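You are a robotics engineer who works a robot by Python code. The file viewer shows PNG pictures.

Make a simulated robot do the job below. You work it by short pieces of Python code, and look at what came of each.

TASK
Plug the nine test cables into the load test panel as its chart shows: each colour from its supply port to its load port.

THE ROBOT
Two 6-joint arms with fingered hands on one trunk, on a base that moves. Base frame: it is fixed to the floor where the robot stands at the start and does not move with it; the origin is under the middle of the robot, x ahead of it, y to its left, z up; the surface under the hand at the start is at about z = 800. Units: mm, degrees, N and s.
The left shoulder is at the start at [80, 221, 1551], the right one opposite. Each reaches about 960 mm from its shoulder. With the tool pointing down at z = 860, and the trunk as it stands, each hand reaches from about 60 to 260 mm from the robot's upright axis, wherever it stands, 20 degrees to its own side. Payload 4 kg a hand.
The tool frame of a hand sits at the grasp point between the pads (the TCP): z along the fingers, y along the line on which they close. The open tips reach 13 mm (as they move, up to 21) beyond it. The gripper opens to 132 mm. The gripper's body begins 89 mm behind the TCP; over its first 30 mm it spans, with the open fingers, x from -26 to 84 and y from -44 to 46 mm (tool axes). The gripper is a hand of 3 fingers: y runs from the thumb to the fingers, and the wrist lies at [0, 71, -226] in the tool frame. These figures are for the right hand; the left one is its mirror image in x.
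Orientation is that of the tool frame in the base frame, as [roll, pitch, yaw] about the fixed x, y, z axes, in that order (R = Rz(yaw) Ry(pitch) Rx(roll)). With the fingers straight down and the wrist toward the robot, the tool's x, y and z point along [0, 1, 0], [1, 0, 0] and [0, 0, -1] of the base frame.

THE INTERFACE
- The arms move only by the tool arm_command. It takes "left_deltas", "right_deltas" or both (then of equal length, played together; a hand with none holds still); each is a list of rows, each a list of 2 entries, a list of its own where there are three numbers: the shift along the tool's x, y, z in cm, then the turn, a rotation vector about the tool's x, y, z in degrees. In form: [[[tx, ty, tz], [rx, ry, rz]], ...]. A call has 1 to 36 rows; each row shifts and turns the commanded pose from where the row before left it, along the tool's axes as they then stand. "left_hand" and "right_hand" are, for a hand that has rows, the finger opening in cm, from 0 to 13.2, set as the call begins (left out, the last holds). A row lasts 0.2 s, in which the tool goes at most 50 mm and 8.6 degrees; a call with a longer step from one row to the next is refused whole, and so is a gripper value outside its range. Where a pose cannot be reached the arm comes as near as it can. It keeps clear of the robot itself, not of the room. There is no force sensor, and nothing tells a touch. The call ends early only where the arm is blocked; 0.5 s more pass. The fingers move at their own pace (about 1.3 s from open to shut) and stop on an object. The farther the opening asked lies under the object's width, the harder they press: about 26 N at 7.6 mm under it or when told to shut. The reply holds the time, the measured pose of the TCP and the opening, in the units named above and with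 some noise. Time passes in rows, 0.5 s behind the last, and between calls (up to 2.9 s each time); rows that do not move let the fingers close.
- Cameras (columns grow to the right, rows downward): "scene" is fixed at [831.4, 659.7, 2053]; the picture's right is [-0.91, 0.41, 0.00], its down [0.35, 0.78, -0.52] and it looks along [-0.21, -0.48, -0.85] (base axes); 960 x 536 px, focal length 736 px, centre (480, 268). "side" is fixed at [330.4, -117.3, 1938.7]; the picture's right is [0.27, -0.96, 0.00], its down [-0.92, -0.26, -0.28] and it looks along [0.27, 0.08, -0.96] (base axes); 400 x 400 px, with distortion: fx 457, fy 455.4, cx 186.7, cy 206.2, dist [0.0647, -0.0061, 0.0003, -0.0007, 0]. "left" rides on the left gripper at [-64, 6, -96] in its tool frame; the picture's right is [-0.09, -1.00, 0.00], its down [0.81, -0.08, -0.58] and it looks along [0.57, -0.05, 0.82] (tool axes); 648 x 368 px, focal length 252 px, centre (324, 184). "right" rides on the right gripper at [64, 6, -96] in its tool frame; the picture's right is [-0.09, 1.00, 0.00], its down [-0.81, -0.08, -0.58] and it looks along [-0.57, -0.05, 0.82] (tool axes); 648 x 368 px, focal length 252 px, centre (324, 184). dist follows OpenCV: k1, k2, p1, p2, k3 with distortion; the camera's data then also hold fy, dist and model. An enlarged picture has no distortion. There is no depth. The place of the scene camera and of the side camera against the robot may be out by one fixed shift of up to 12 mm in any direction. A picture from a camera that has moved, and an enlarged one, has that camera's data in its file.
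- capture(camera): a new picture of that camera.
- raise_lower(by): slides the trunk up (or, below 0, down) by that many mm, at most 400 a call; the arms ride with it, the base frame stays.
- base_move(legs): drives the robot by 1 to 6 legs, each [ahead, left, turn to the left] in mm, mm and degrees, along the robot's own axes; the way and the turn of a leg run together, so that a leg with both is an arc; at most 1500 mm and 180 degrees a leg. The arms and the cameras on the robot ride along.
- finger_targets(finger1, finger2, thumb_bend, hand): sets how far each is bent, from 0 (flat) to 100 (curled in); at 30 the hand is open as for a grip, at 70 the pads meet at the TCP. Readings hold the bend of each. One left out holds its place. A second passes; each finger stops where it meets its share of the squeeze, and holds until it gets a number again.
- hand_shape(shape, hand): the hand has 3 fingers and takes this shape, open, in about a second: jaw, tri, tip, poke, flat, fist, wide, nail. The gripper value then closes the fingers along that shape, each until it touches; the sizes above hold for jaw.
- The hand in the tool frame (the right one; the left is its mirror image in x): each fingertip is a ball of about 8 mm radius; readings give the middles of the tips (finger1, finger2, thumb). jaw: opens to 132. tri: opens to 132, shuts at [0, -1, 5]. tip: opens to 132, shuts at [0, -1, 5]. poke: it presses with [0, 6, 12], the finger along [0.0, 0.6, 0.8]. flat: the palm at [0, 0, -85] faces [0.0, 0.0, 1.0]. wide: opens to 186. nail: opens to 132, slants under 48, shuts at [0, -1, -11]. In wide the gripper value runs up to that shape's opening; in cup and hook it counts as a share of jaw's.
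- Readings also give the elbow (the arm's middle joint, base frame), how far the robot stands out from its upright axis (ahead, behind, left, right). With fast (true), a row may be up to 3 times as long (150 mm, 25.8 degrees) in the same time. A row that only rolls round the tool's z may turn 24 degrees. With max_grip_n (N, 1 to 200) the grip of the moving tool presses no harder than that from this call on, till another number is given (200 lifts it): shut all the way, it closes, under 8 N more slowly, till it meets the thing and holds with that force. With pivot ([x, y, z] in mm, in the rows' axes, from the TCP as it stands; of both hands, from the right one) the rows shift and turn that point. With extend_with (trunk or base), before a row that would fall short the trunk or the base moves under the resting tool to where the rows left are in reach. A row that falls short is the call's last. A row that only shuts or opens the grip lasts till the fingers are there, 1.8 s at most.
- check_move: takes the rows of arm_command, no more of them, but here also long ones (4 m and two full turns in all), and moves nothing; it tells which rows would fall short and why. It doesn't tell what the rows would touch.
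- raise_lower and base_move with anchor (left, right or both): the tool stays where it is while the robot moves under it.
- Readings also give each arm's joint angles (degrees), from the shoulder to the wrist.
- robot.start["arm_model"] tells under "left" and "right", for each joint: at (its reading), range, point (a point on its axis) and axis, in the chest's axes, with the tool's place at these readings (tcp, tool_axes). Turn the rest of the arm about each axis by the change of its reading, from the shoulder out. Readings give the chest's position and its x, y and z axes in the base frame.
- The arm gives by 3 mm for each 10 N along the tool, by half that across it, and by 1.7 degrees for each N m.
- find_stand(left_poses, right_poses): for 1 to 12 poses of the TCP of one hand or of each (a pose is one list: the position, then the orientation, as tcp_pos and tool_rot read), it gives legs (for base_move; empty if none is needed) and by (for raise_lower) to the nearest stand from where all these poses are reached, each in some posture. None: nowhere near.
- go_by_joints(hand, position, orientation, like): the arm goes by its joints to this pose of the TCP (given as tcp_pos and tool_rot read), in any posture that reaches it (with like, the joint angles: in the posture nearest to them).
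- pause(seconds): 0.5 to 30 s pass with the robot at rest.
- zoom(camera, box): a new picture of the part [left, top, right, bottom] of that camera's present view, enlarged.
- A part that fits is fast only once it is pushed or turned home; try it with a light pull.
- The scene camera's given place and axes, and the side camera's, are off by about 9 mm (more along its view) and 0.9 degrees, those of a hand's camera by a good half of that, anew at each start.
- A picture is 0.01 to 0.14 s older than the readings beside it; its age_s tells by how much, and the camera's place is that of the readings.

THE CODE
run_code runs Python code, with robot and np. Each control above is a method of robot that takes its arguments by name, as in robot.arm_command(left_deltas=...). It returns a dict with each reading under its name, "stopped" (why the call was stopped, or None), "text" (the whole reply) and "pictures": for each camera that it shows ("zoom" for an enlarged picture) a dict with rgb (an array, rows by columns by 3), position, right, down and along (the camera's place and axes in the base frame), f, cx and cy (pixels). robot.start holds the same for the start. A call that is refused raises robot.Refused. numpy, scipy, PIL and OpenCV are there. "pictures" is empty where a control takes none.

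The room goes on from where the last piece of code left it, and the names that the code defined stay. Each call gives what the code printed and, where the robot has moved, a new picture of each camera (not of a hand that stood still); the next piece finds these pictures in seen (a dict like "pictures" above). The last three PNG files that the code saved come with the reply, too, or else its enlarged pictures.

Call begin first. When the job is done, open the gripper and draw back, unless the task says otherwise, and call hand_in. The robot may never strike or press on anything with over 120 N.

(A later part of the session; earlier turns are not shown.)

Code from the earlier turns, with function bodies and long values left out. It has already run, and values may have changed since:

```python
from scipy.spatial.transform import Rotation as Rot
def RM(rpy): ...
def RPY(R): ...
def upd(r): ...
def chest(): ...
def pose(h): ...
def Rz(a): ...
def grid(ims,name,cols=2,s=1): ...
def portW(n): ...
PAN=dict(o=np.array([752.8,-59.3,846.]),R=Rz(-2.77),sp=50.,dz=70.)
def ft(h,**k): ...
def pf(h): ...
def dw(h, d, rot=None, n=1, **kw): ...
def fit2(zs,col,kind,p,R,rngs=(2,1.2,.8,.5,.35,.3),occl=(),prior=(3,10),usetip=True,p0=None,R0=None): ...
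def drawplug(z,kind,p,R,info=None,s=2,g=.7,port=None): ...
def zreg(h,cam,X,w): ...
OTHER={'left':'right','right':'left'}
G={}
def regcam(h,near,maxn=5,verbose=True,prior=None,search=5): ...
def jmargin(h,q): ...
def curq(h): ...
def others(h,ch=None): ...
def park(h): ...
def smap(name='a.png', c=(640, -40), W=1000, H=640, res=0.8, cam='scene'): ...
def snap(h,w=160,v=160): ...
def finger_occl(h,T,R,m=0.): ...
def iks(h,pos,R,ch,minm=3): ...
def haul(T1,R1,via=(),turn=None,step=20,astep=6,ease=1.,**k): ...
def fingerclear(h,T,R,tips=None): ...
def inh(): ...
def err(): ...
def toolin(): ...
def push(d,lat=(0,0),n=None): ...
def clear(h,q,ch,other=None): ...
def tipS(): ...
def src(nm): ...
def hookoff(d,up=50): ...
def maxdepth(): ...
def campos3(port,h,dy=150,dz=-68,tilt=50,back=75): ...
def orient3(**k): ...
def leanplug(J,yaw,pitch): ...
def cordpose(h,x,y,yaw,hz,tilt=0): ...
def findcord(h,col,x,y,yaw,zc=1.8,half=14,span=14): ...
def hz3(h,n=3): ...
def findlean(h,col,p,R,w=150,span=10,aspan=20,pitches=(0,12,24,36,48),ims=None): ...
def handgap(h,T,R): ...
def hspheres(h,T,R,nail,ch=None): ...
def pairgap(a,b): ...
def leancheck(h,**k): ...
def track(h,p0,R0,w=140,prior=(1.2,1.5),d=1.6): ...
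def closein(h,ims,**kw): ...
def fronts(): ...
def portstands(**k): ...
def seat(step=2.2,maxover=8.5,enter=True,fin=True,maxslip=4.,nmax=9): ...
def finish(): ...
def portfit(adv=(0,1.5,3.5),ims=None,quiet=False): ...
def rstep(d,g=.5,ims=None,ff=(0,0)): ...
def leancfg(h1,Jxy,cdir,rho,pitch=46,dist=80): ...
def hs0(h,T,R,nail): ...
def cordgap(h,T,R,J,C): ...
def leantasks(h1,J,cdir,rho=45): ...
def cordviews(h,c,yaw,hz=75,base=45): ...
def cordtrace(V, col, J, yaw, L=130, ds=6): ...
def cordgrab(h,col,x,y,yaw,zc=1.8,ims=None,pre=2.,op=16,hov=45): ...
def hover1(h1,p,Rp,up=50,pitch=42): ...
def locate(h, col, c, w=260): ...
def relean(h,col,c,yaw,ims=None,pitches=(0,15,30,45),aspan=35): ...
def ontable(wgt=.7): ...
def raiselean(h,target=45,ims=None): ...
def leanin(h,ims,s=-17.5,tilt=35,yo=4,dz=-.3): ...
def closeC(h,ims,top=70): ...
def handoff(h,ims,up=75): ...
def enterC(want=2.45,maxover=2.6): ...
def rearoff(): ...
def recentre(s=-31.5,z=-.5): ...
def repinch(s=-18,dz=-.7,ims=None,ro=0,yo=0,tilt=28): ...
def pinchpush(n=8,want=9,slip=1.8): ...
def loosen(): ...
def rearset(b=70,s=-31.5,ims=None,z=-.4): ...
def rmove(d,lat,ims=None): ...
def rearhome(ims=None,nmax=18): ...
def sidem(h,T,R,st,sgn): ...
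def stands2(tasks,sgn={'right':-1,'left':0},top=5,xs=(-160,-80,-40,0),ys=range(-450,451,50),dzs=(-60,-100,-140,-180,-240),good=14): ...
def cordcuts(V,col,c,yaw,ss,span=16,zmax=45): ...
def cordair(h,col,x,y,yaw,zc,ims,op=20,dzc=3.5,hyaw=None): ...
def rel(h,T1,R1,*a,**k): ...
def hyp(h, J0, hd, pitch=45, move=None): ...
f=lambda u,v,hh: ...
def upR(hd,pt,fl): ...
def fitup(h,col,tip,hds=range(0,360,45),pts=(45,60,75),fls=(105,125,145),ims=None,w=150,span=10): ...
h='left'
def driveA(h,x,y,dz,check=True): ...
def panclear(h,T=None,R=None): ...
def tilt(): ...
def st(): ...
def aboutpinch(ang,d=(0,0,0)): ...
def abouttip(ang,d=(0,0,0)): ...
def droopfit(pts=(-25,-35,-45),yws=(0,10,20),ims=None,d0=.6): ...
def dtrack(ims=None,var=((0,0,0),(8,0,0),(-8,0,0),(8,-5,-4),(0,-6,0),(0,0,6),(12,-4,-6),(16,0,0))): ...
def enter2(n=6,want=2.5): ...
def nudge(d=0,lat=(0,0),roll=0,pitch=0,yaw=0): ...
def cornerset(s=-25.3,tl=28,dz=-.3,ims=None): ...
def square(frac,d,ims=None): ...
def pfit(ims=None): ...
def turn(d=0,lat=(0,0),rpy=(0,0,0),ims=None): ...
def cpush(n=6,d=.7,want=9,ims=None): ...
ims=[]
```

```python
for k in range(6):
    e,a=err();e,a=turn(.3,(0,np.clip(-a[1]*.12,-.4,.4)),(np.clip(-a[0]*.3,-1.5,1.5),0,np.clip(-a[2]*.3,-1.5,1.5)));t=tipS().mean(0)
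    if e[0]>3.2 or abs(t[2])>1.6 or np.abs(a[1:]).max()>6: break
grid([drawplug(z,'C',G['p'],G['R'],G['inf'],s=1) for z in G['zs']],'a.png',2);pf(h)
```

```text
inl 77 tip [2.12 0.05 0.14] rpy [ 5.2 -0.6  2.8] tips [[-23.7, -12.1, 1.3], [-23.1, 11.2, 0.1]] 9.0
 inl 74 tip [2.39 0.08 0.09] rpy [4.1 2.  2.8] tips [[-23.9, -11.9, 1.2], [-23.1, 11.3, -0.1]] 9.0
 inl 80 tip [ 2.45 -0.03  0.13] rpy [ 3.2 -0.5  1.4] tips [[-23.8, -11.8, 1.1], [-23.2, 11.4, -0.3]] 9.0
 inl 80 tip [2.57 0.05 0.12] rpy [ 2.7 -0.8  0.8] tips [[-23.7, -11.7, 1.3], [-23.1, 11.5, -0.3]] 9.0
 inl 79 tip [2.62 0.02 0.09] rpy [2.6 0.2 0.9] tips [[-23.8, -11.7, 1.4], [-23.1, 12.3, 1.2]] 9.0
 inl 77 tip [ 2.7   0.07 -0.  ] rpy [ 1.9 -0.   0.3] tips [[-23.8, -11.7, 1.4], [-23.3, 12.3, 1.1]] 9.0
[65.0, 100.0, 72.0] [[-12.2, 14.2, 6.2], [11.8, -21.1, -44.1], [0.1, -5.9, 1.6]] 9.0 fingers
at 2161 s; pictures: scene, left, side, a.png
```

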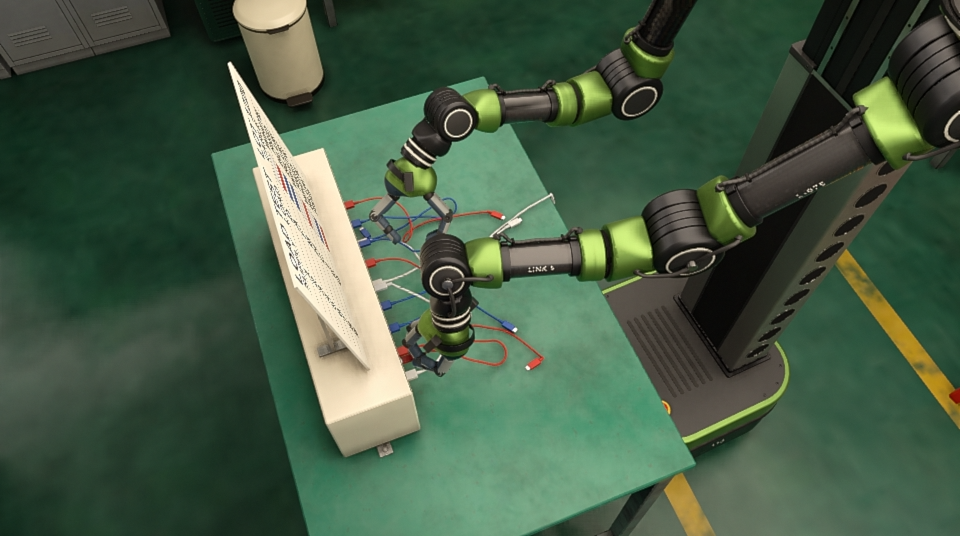

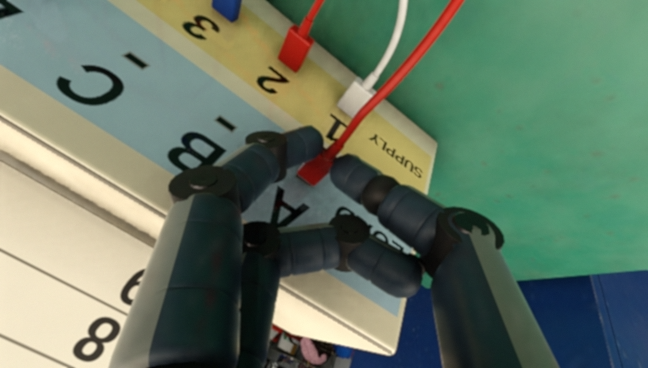

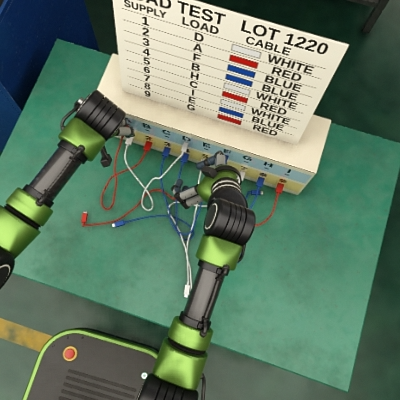

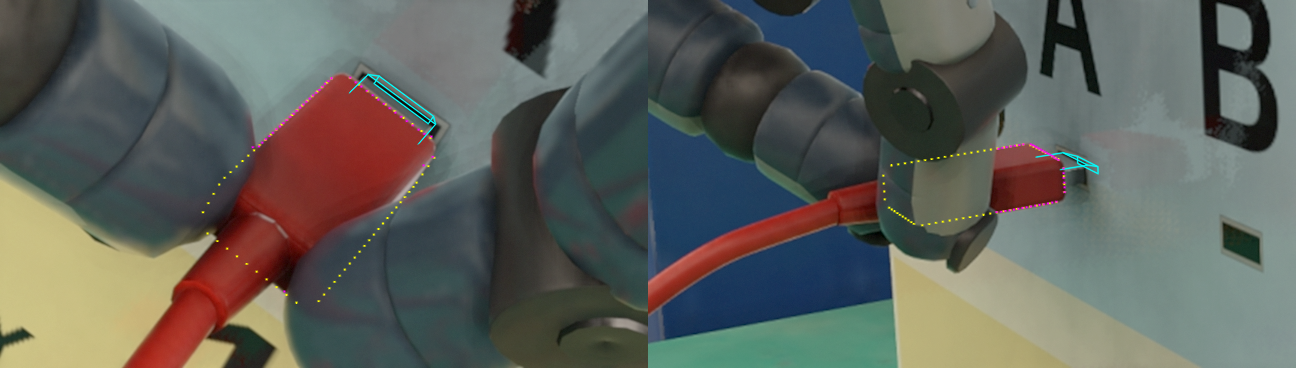

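```python
for k in range(6):
    e,a=err();e,a=turn(.45,(0,np.clip(-a[1]*.12,-.4,.4)),(np.clip(-a[0]*.3,-1.5,1.5),0,np.clip(-a[2]*.3,-1.5,1.5)));t=tipS().mean(0)
    if e[0]>3.4 or abs(t[2])>1.8 or np.abs(a[1:]).max()>5 or t[0]>-21: break
grid([drawplug(z,'C',G['p'],G['R'],G['inf'],s=1) for z in G['zs']],'a.png',2);pf(h)
```

```text
inl 78 tip [3.   0.04 0.09] rpy [ 1.1 -0.3  0.1] tips [[-23.5, -11.7, 1.5], [-23.0, 12.3, 1.3]] 9.0
 inl 75 tip [3.07 0.05 0.06] rpy [ 1.1  0.3 -0. ] tips [[-23.5, -11.7, 1.5], [-23.0, 12.3, 1.2]] 9.0
  reg left BC2'C'3' [-0.27 -0.4  -3.65 -0.48 -1.25 -0.  ] res 13.2
  reg right BA'1'B'C [ 0.15  2.72  1.06 -0.15  0.09 -0.32] res 15.7
 inl 43 tip [ 3.17 -0.93 -0.6 ] rpy [ -2.3   3.1 -11.7] tips [[-17.1, -16.3, -1.9], [-22.0, 8.6, -3.5]] 9.2
[66.0, 100.0, 71.0] [[-11.4, 14.1, 7.5], [11.8, -21.1, -44.1], [0.6, -8.1, 4.2]] 9.2 fingers
at 2163 s; pictures: scene, left, side, a.png
```

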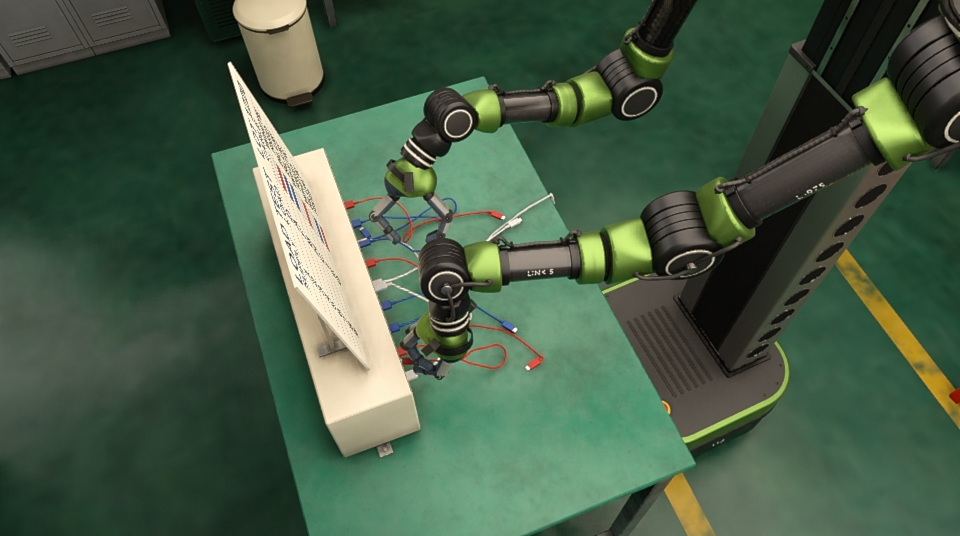

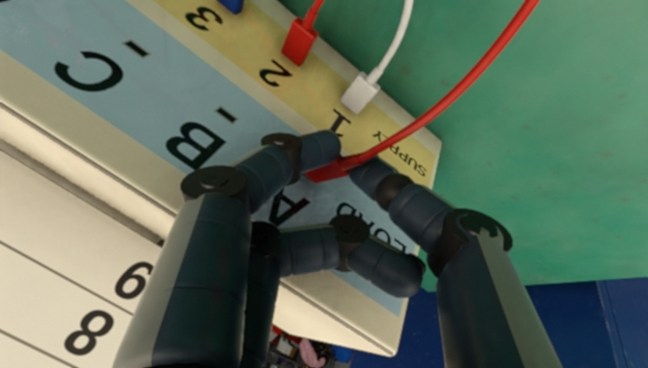

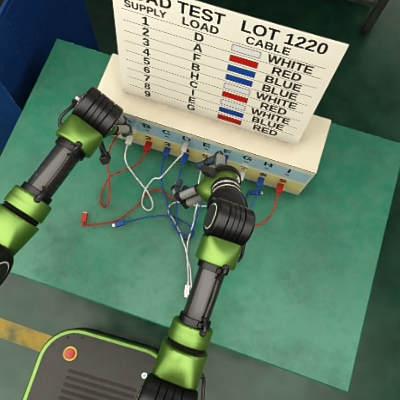

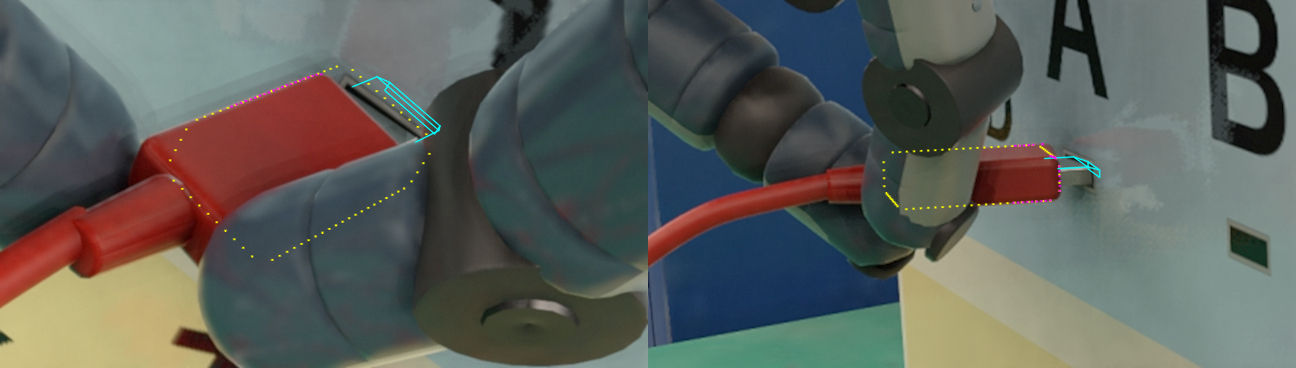

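```python
ims=[];droopfit(pts=(0,4,8),yws=(-6,-10,-14,-18),ims=ims,d0=2.);st();pf(h);grid(ims,'a.png',2)
```

```text
inl 0 tip [ 1.99 -0.21  0.  ] rpy [ 0.  0. -6.] tips [[-15.0, -13.5, 1.4], [-17.7, 11.7, -0.8]]
 tip [ 1.99 -0.21  0.  ] rpy [ 0.  0. -6.] tilt 27.4 pinch [-16.3  -0.9   0.3] 9.2 clear (np.float64(12.4), 5)
[66.0, 100.0, 71.0] [[-11.4, 14.1, 7.5], [11.8, -21.1, -44.1], [0.6, -8.1, 4.2]] 9.2 fingers
at 2166 s; pictures: a.png
```

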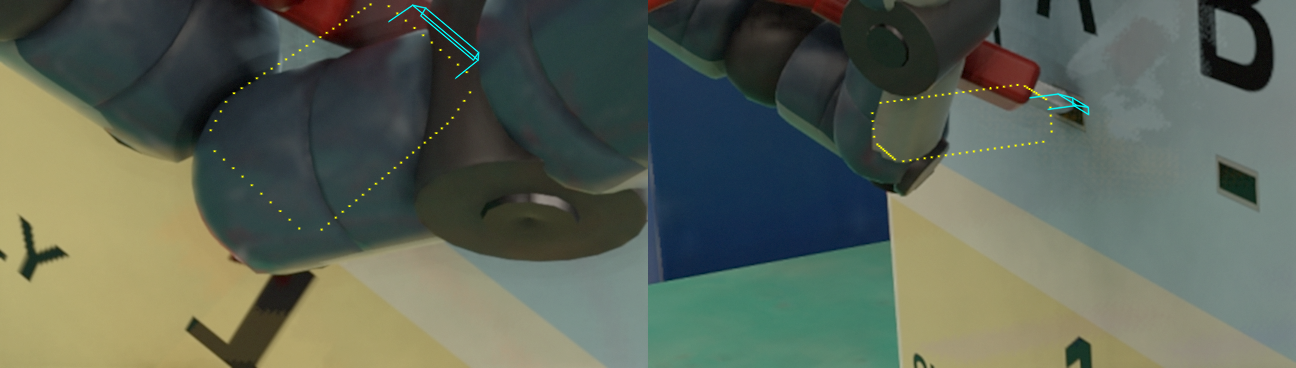

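```python
upd(robot.pause(seconds=.5));pf(h)
def dfit(pts,yws,d0=.5,ims=None,rolls=(0,),w=(150,90)):
    h=G['h'];near=portW(G['port']);zs=[];best=None;Rm=PAN['R']@RM([0,np.mean(pts),np.mean(yws)])
    for k in(h,OTHER[h]):
        cam=regcam(k,near,verbose=False);zs.append(zreg(k,cam,near-Rm[:,0]*18,w[k!=h]))
    T,RT=zs[0]['T'];oc=finger_occl(h,T,RT,m=-1)
    for pt in pts:
        for yw in yws:
            for ro in rolls:
                R=PAN['R']@RM([ro,pt,yw]);r=fit2(zs,G['col'],'C',near+R[:,0]*(d0-6.5),R,rngs=(2.5,1.8,1.2,.8,.5,.35,.3),occl=oc,prior=(1.5,8),usetip=False)
                if best is None or r[2]['inl']>best[2]['inl']: best=r
    p,R,inf=best;G.update(p=p,R=R,T=T,RT=RT,inf=inf,zs=zs);inh();e,a=err();print(' inl',inf['inl'],'tip',np.round(e,2),'rpy',np.round(a,1),'tips',np.round(tipS(),1).tolist())
    if ims is not None: ims+=[drawplug(z,'C',p,R,inf,s=1) for z in zs]
ims=[];dfit((18,26,34),(-20,-10,0,10),0,ims,rolls=(-15,0,15));grid(ims,'a.png',2)
```

```text
[73.0, 100.0, 70.0] [[-12.1, 1.7, 3.5], [11.8, -21.1, -44.1], [0.4, -10.0, 3.9]] 1.4 fingers
 inl 60 tip [ 0.12  1.77 -0.24] rpy [-18.7  29.5 -17. ] tips [[-16.0, -5.8, -15.4], [-14.6, 10.5, -10.5]]
at 2166 s; pictures: scene, left, side, a.png
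```

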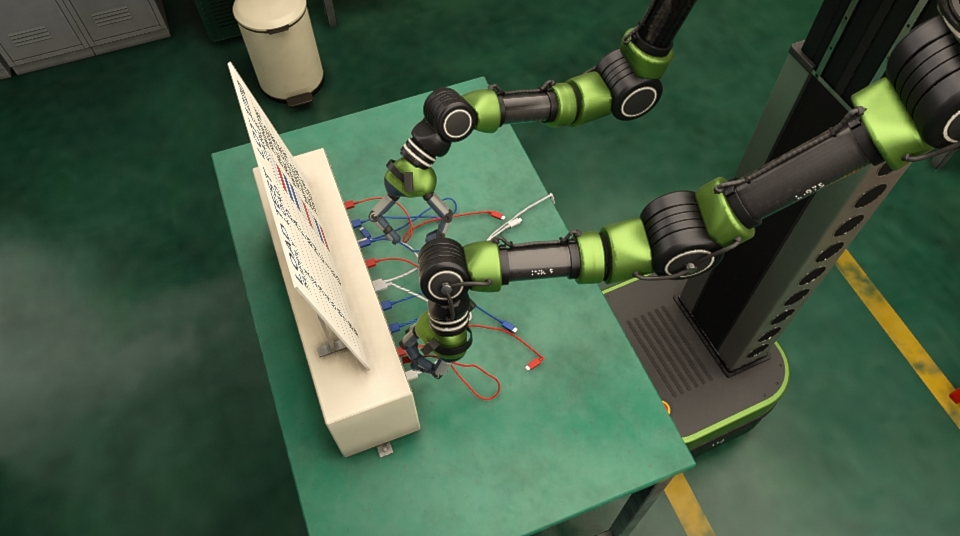

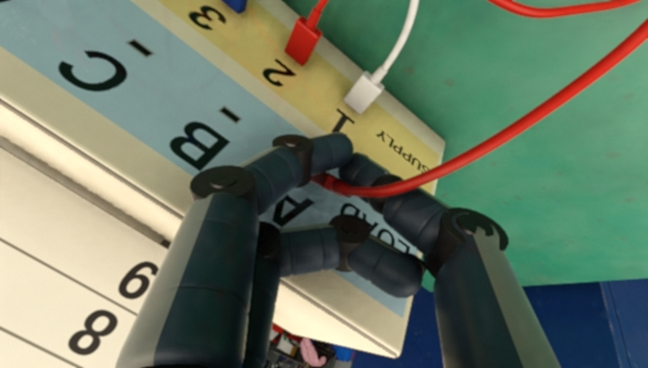

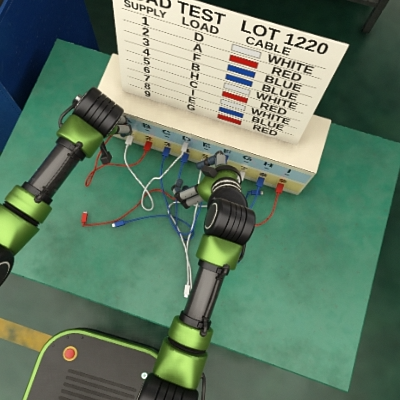

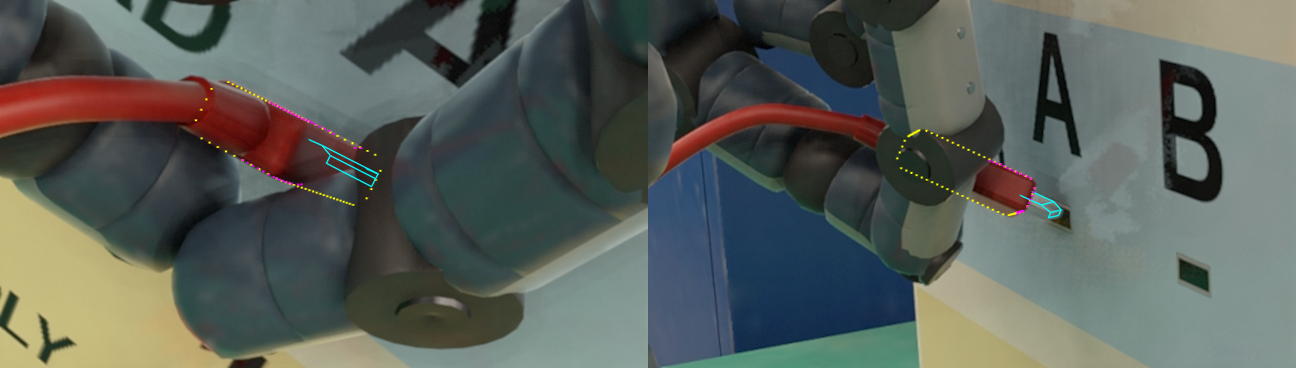

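```python
ims=[];push(.3,(-3.5,-3),n=5);dfit((16,22,28),(-16,-10,-4),0,ims,rolls=(-18,-8));grid(ims,'a.png',2)
```

```text
inl 60 tip [-0.07  0.91 -0.16] rpy [-21.4  23.9 -12.9] tips [[-15.3, -5.2, -16.3], [-12.3, 9.6, -11.2]]
at 2168 s; pictures: scene, left, side, a.png
```

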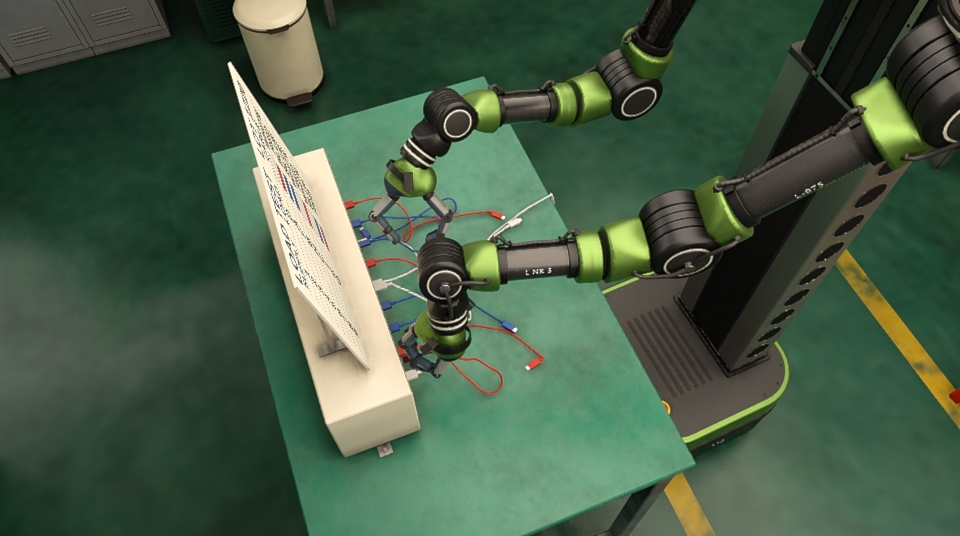

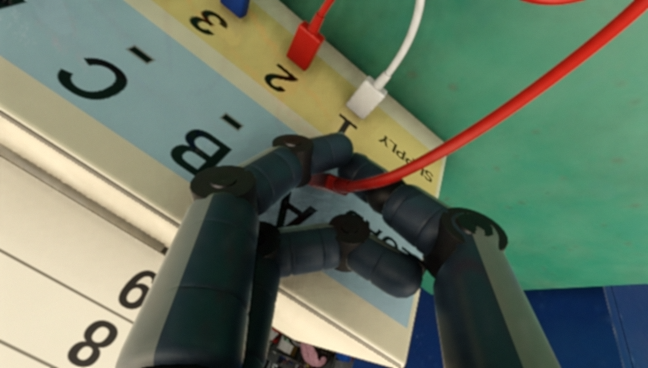

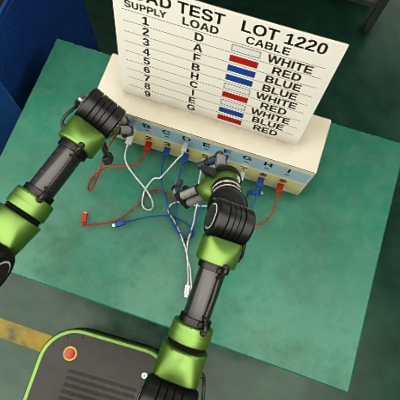

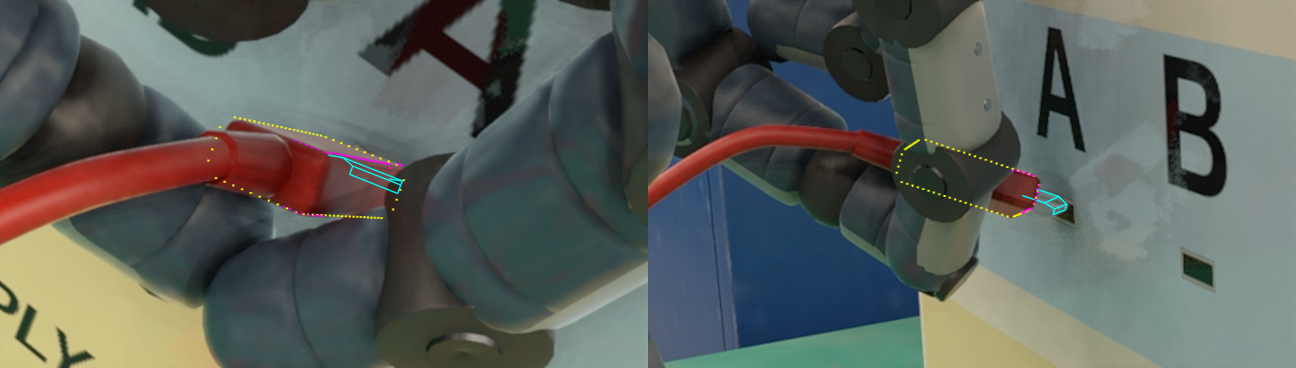

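```python
ims=[]
for k in range(2):
    push(.4,(-2.5,-4),n=5);e,a=err();dfit((a[1]-14,a[1]-9,a[1]-4),(a[2],a[2]+5,a[2]+10),.2,ims,rolls=(a[0],a[0]+10));e,a=err()
    if G['inf']['inl']<35 or abs(e[2])>1.5: break
grid(ims,'a.png',2)
```

```text
inl 39 tip [-0.42  0.29 -0.11] rpy [-26.4  16.1  -7.1] tips [[-15.6, -2.8, -16.8], [-11.3, 10.8, -9.7]]
 inl 45 tip [-0.24 -0.16  0.23] rpy [-28.6   6.3  -2.8] tips [[-18.2, -2.0, -16.8], [-12.7, 11.2, -9.8]]
at 2171 s; pictures: scene, left, side, a.png
```

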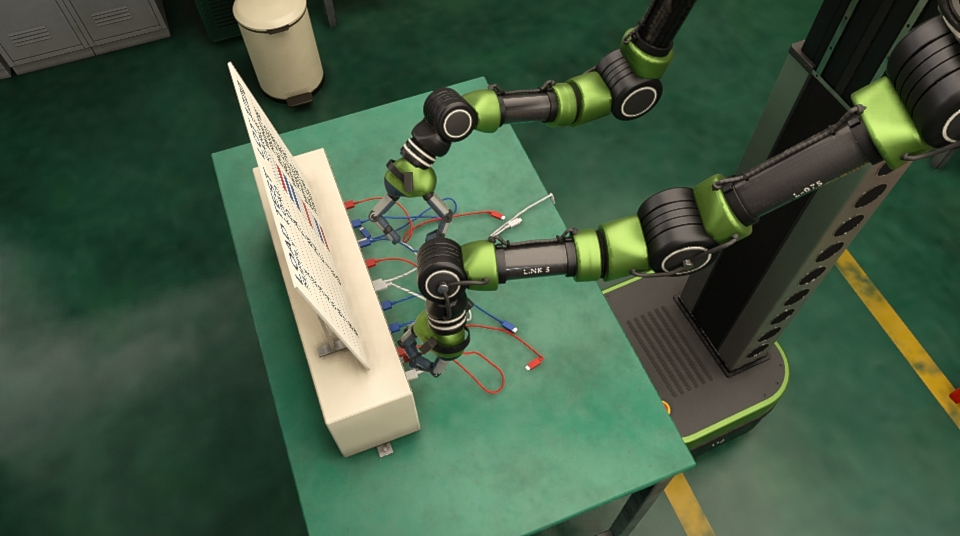

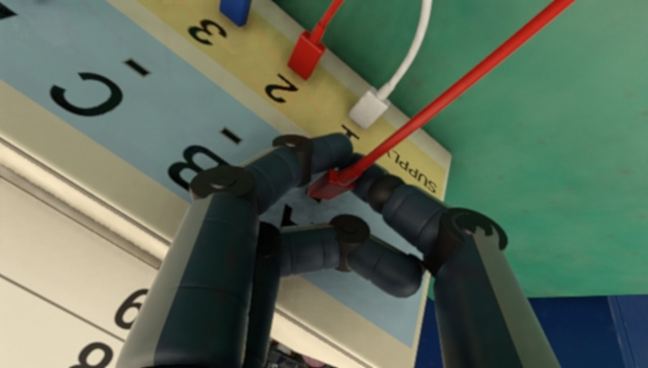

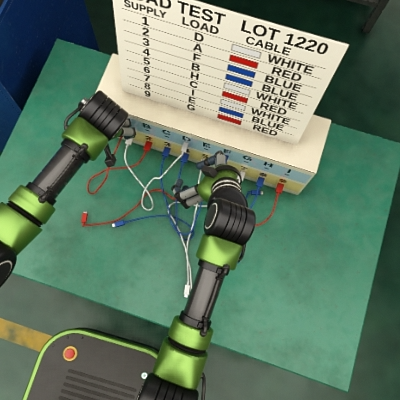

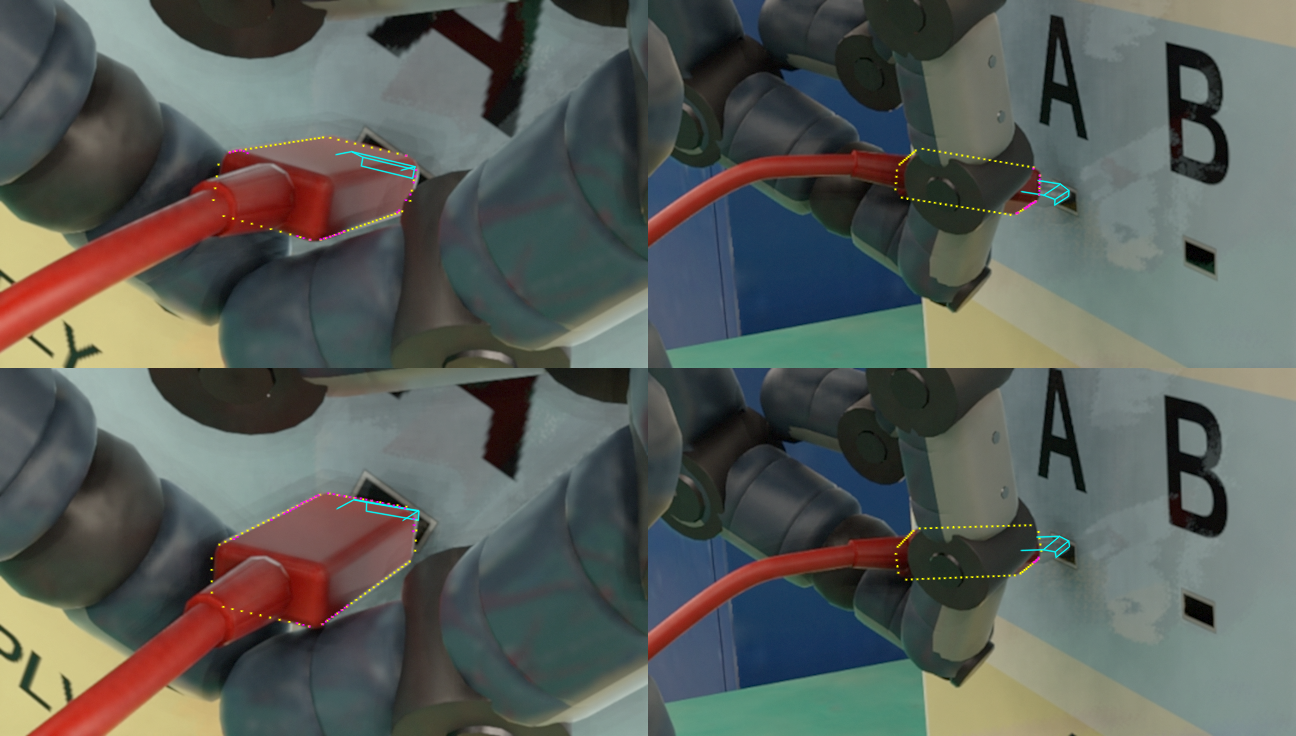

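```python
def tpose(d,lat,rpy):
    c=G['p']+G['R']@[6.5,0,0];Q=Rot.from_rotvec(PAN['R']@np.array(rpy,float),degrees=True).as_matrix();return c+Q@(G['T']-c)+PAN['R']@[d,*lat],Q@G['RT'],c,Q
def room(T,R):
    h=G['h'];ch=chest();s=iks(h,T,R,ch,0)
    if not s: return None
    q=min(s,key=lambda v:np.abs(v-curq(h)).max());return round(jmargin(h,q)),np.round(clear(h,q,ch,others(h,ch))[:3]),panclear(h,T,R)
for ro in (0,12,25): print(ro,room(*tpose(0,(0,0),(ro,0,0))[:2]))
ims=[]
for ro in (12,12):
    T,R,c,Q=tpose(.4,(0,0),(ro,0,0));rm=room(T,R)
    if rm is None or rm[1][2]<15: print('no room');break
    rel(h,T,R,step=2,astep=2);e,a=err();dfit((a[1]-5,a[1],a[1]+5),(a[2]-5,a[2],a[2]+5),.3,ims,rolls=(a[0]+4,a[0]+12,a[0]+20));e,a=err()
    if G['inf']['inl']<30 or abs(e[2])>1.5: break
grid(ims,'a.png',2)
```

```text
0 (23, array([ 88.,   8., 132.]), (np.float64(7.7), 5))
12 (14, array([ 92.,   8., 104.]), (np.float64(7.7), 5))
25 None
 inl 50 tip [ 1.27  0.76 -0.82] rpy [-27.2   4.2   1.8] tips [[-20.5, 0.6, -15.3], [-14.2, 12.1, -6.2]]
no room
at 2173 s; pictures: scene, left, side, a.png
```

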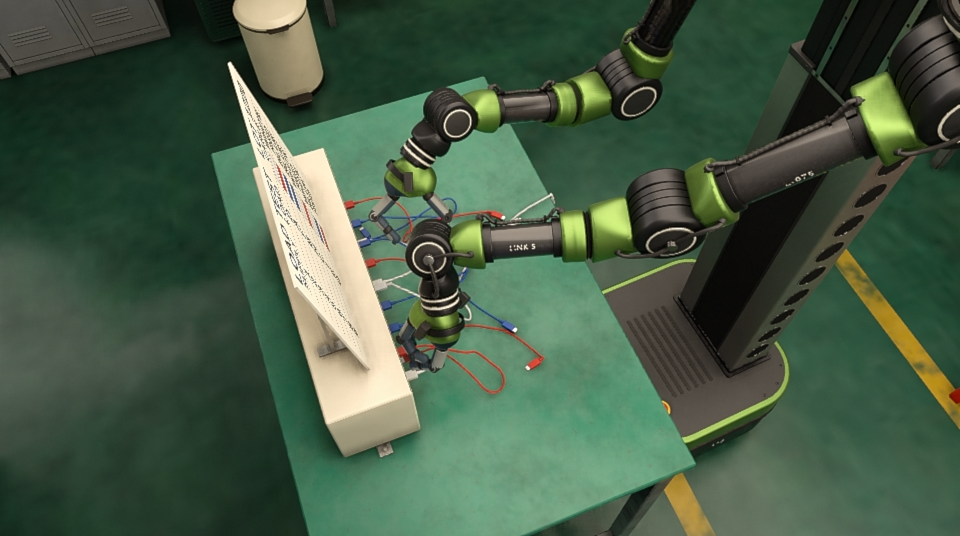

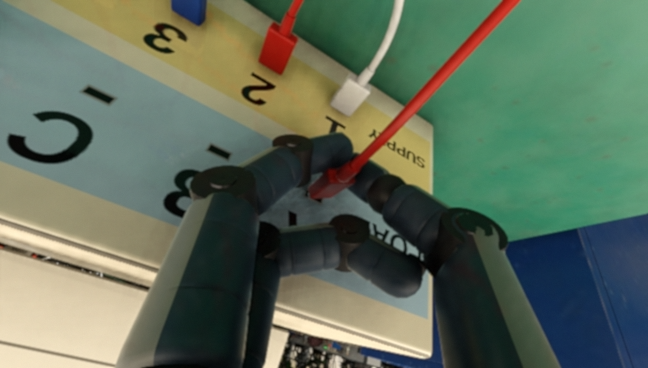

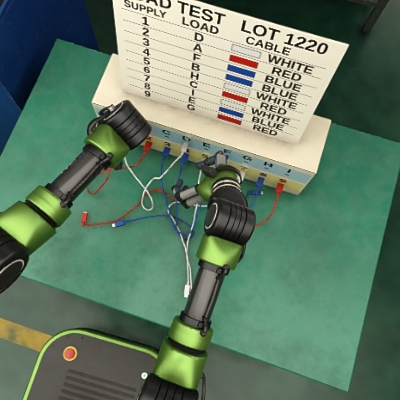

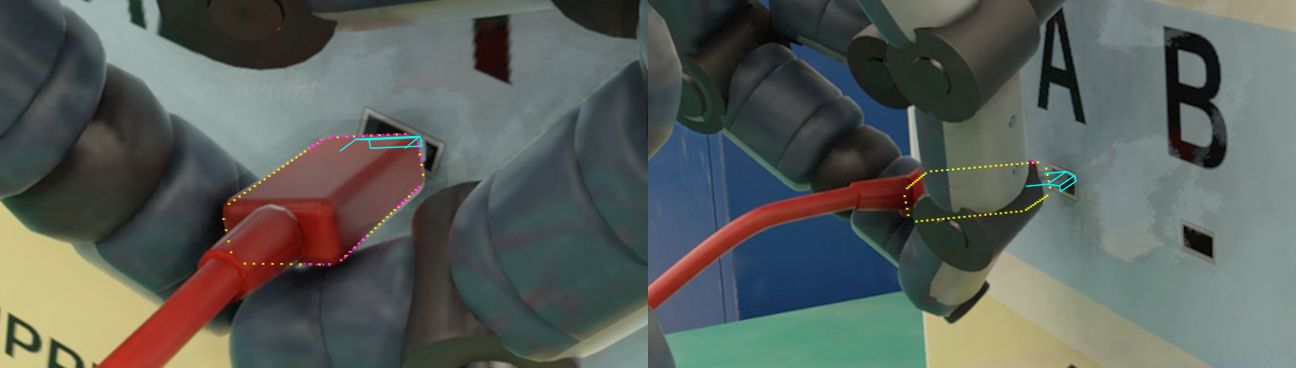

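```python
ims=[]
for k in range(2):
    push(.5,(-1,-5),n=5);e,a=err();dfit((a[1]-14,a[1]-8,a[1]-2),(a[2]-3,a[2]+3,a[2]+9),.3,ims,rolls=(a[0]-8,a[0]+2,a[0]+14));e,a=err();print(panclear(h))
    if G['inf']['inl']<30 or abs(e[2])>1.8: break
grid(ims,'a.png',2)
```

```text
inl 67 tip [ 0.29  1.4  -1.16] rpy [-36.3  -9.5   3.9] tips [[-22.6, 1.6, -13.4], [-15.2, 12.4, -4.2]]
(np.float64(4.9), 5)
 inl 70 tip [ 0.63  1.29 -4.74] rpy [-32.5 -11.8   4.9] tips [[-23.1, 0.4, -13.5], [-15.5, 11.8, -5.4]]
(np.float64(5.6), 5)
at 2175 s; pictures: scene, left, side, a.png
```

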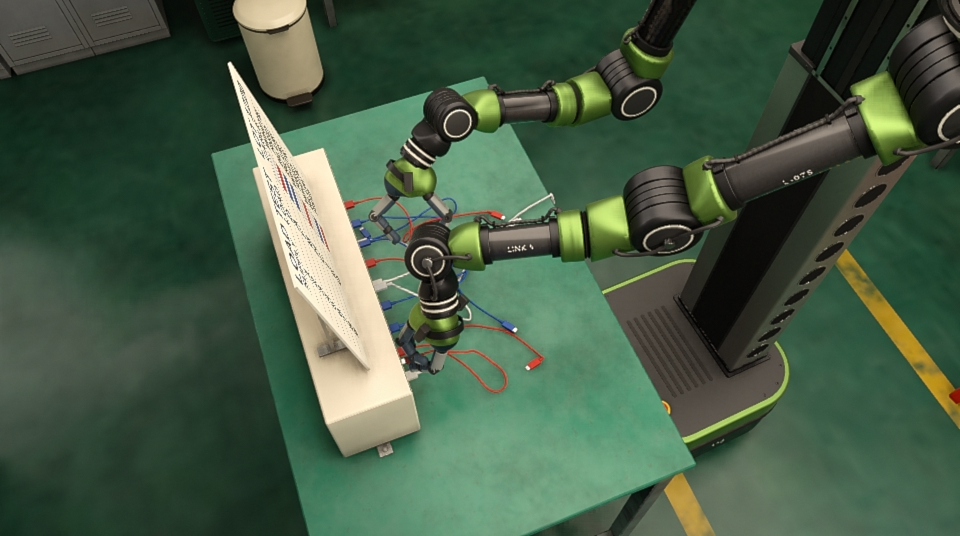

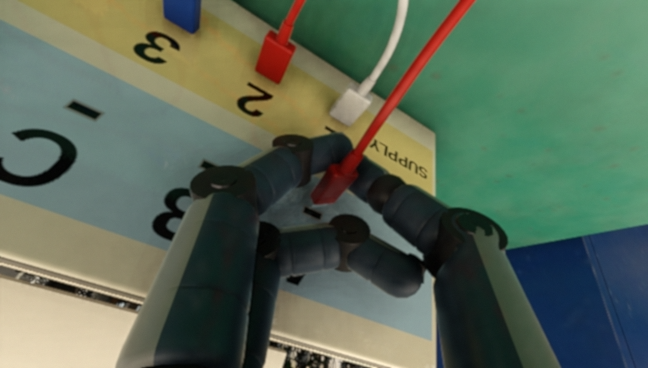

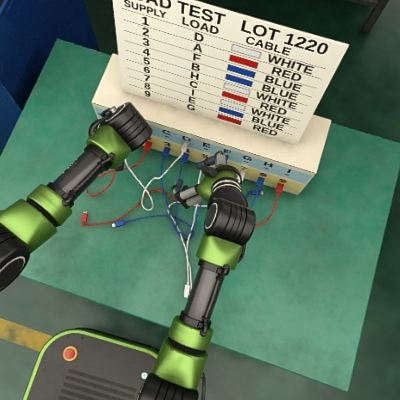

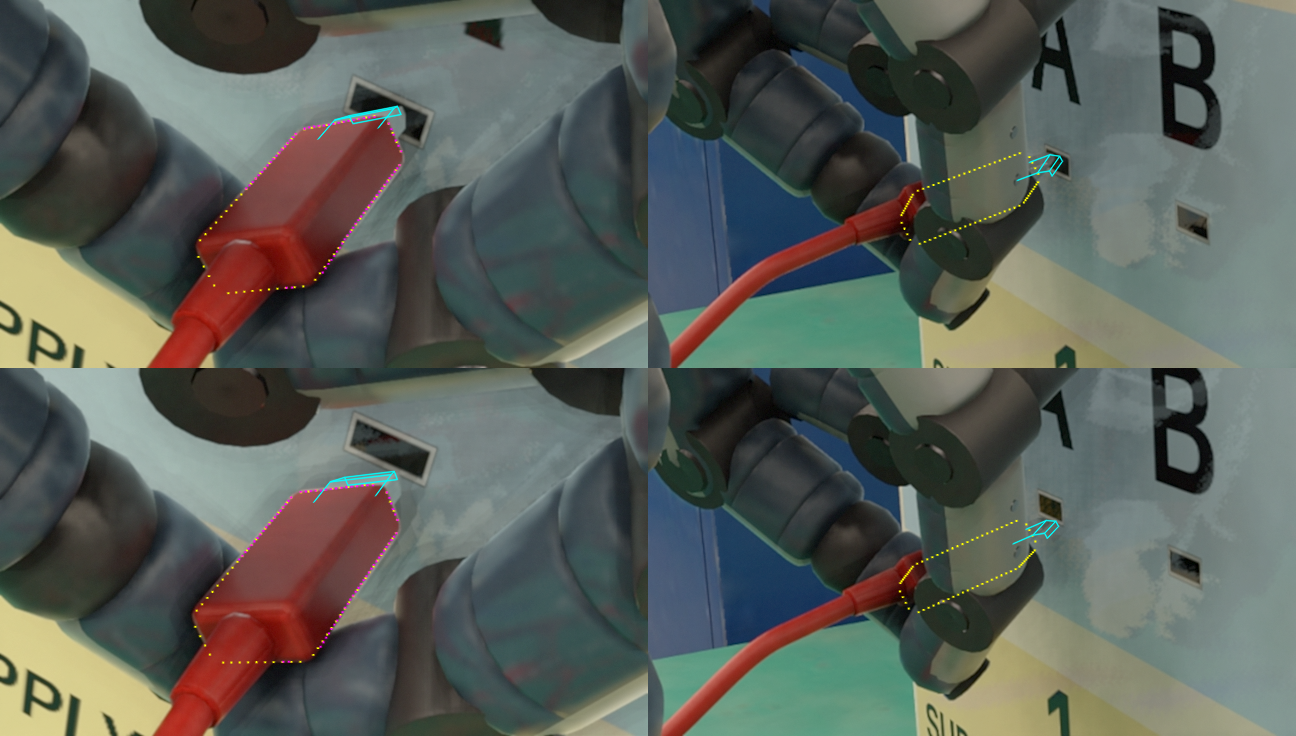

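```python
park('right');ims=[]
push(-15,(3,0),n=5);ims.append(snap(h,300,185));push(-25,(15,0),n=6);ims.append(snap(h,300,185));grid(ims,'a.png',2);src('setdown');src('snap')
```

```text
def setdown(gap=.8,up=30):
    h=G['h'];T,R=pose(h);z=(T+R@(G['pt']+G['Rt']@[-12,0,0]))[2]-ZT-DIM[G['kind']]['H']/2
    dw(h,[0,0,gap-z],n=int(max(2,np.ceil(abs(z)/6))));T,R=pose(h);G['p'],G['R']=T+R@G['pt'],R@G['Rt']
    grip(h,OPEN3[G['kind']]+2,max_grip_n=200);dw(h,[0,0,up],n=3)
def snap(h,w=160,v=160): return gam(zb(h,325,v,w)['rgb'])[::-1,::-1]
at 2182 s; pictures: scene, right, left, side, a.png
```

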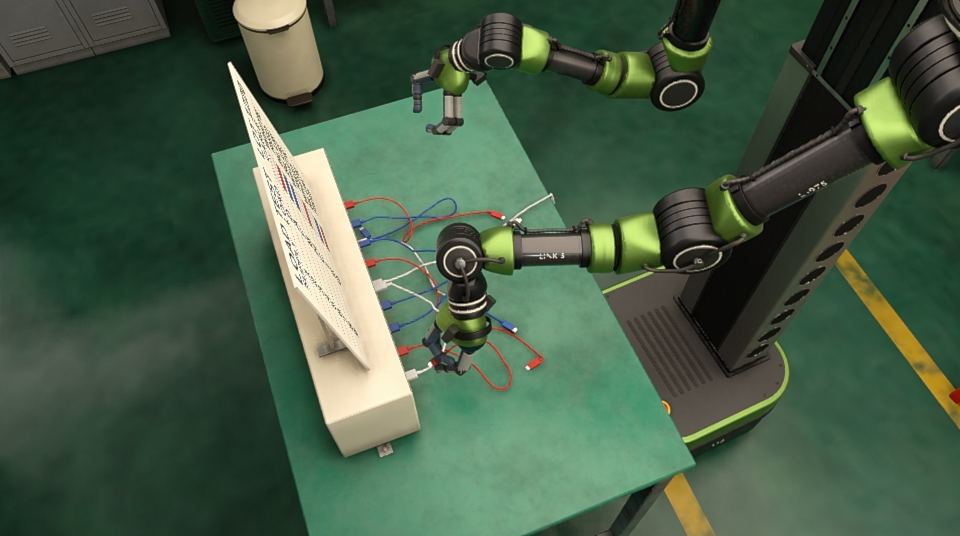

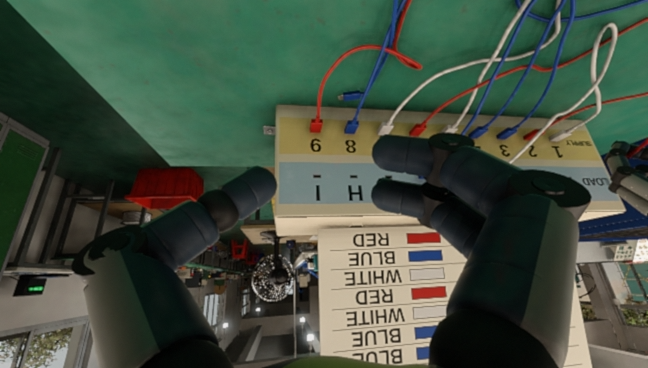

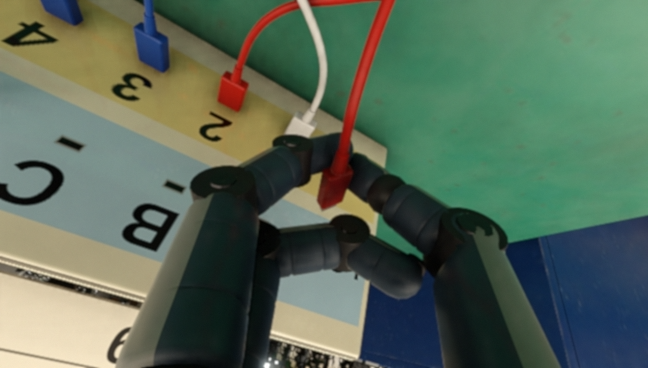

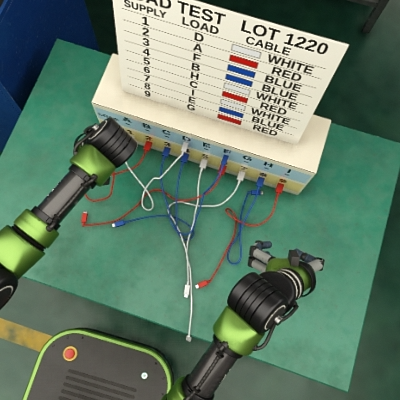

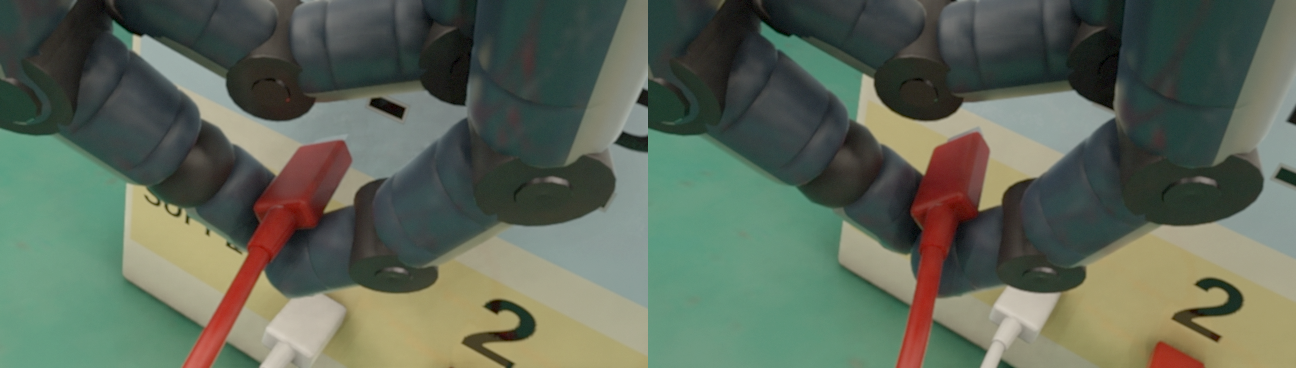

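```python
T,R=pose(h);print(T,RPY(R));Rn=Rz(45)@R;Rn=Rot.from_rotvec(8*(Rz(45)[:,1]),degrees=True).as_matrix()@Rn
haul(np.array([665,225,875.]),Rn,step=10,astep=4);ims=[snap(h,300,185)]
Rn2=Rz(50)@Rn;Rn2=Rot.from_rotvec(10*(Rz(95)[:,1]),degrees=True).as_matrix()@Rn2;T2=np.array([610,270,838.]);print(room(T2,Rn2))
haul(T2,Rn2,step=10,astep=4);ims.append(snap(h,400,185));grid(ims,'a.png',2)
```

```text
[704.3 161.8 901.3] [167.5 -22.8  24.8]
(2, array([ 22.,  77., 322.]), (np.float64(77.4), 21))
at 2191 s; pictures: scene, left, side, a.png
```

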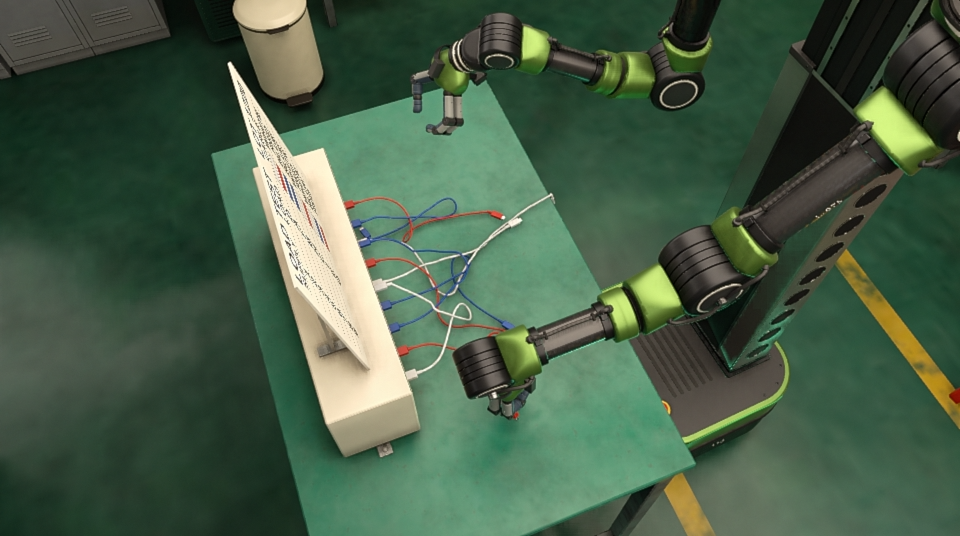

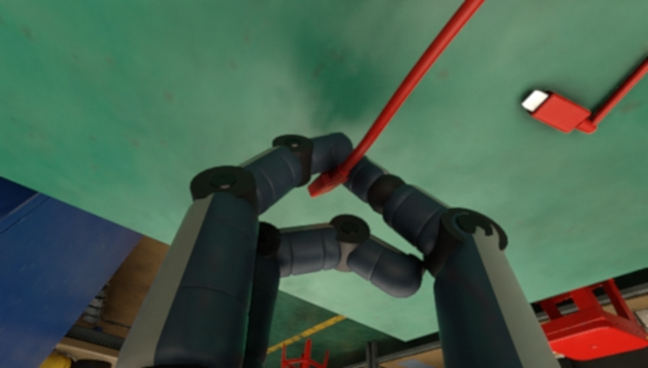

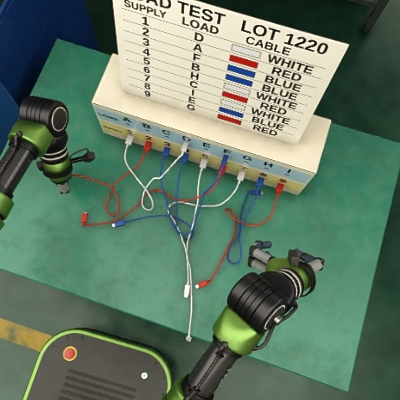

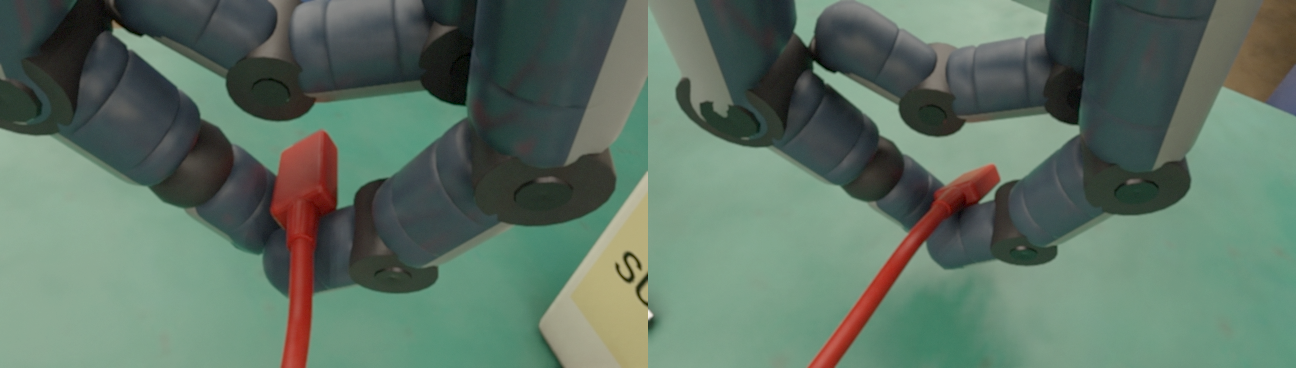

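```python
T,R=pose(h);print(fingerclear(h,T,R));dw(h,[0,0,-(fingerclear(h,T,R).min()-3)],n=4);ft(h,finger1=67,thumb_bend=67);ft(h,finger1=63,thumb_bend=63);ims=[snap(h,400,185)]
dw(h,[0,0,50],n=4);ims.append(snap(h,400,185));park(h);grid(ims,'b.png',2);smap('a.png',(590,180),400,320,.4)
```

```text
[23.39 23.21]
!! None ['left hand out of reach, approached as far as the arm can: row 3 (row 3: joint 5 at its end (1 is at the shoulder); short by 10.0 mm and 0.0 degrees)']
at 2200 s; pictures: scene, left, side, b.png, a.png
```

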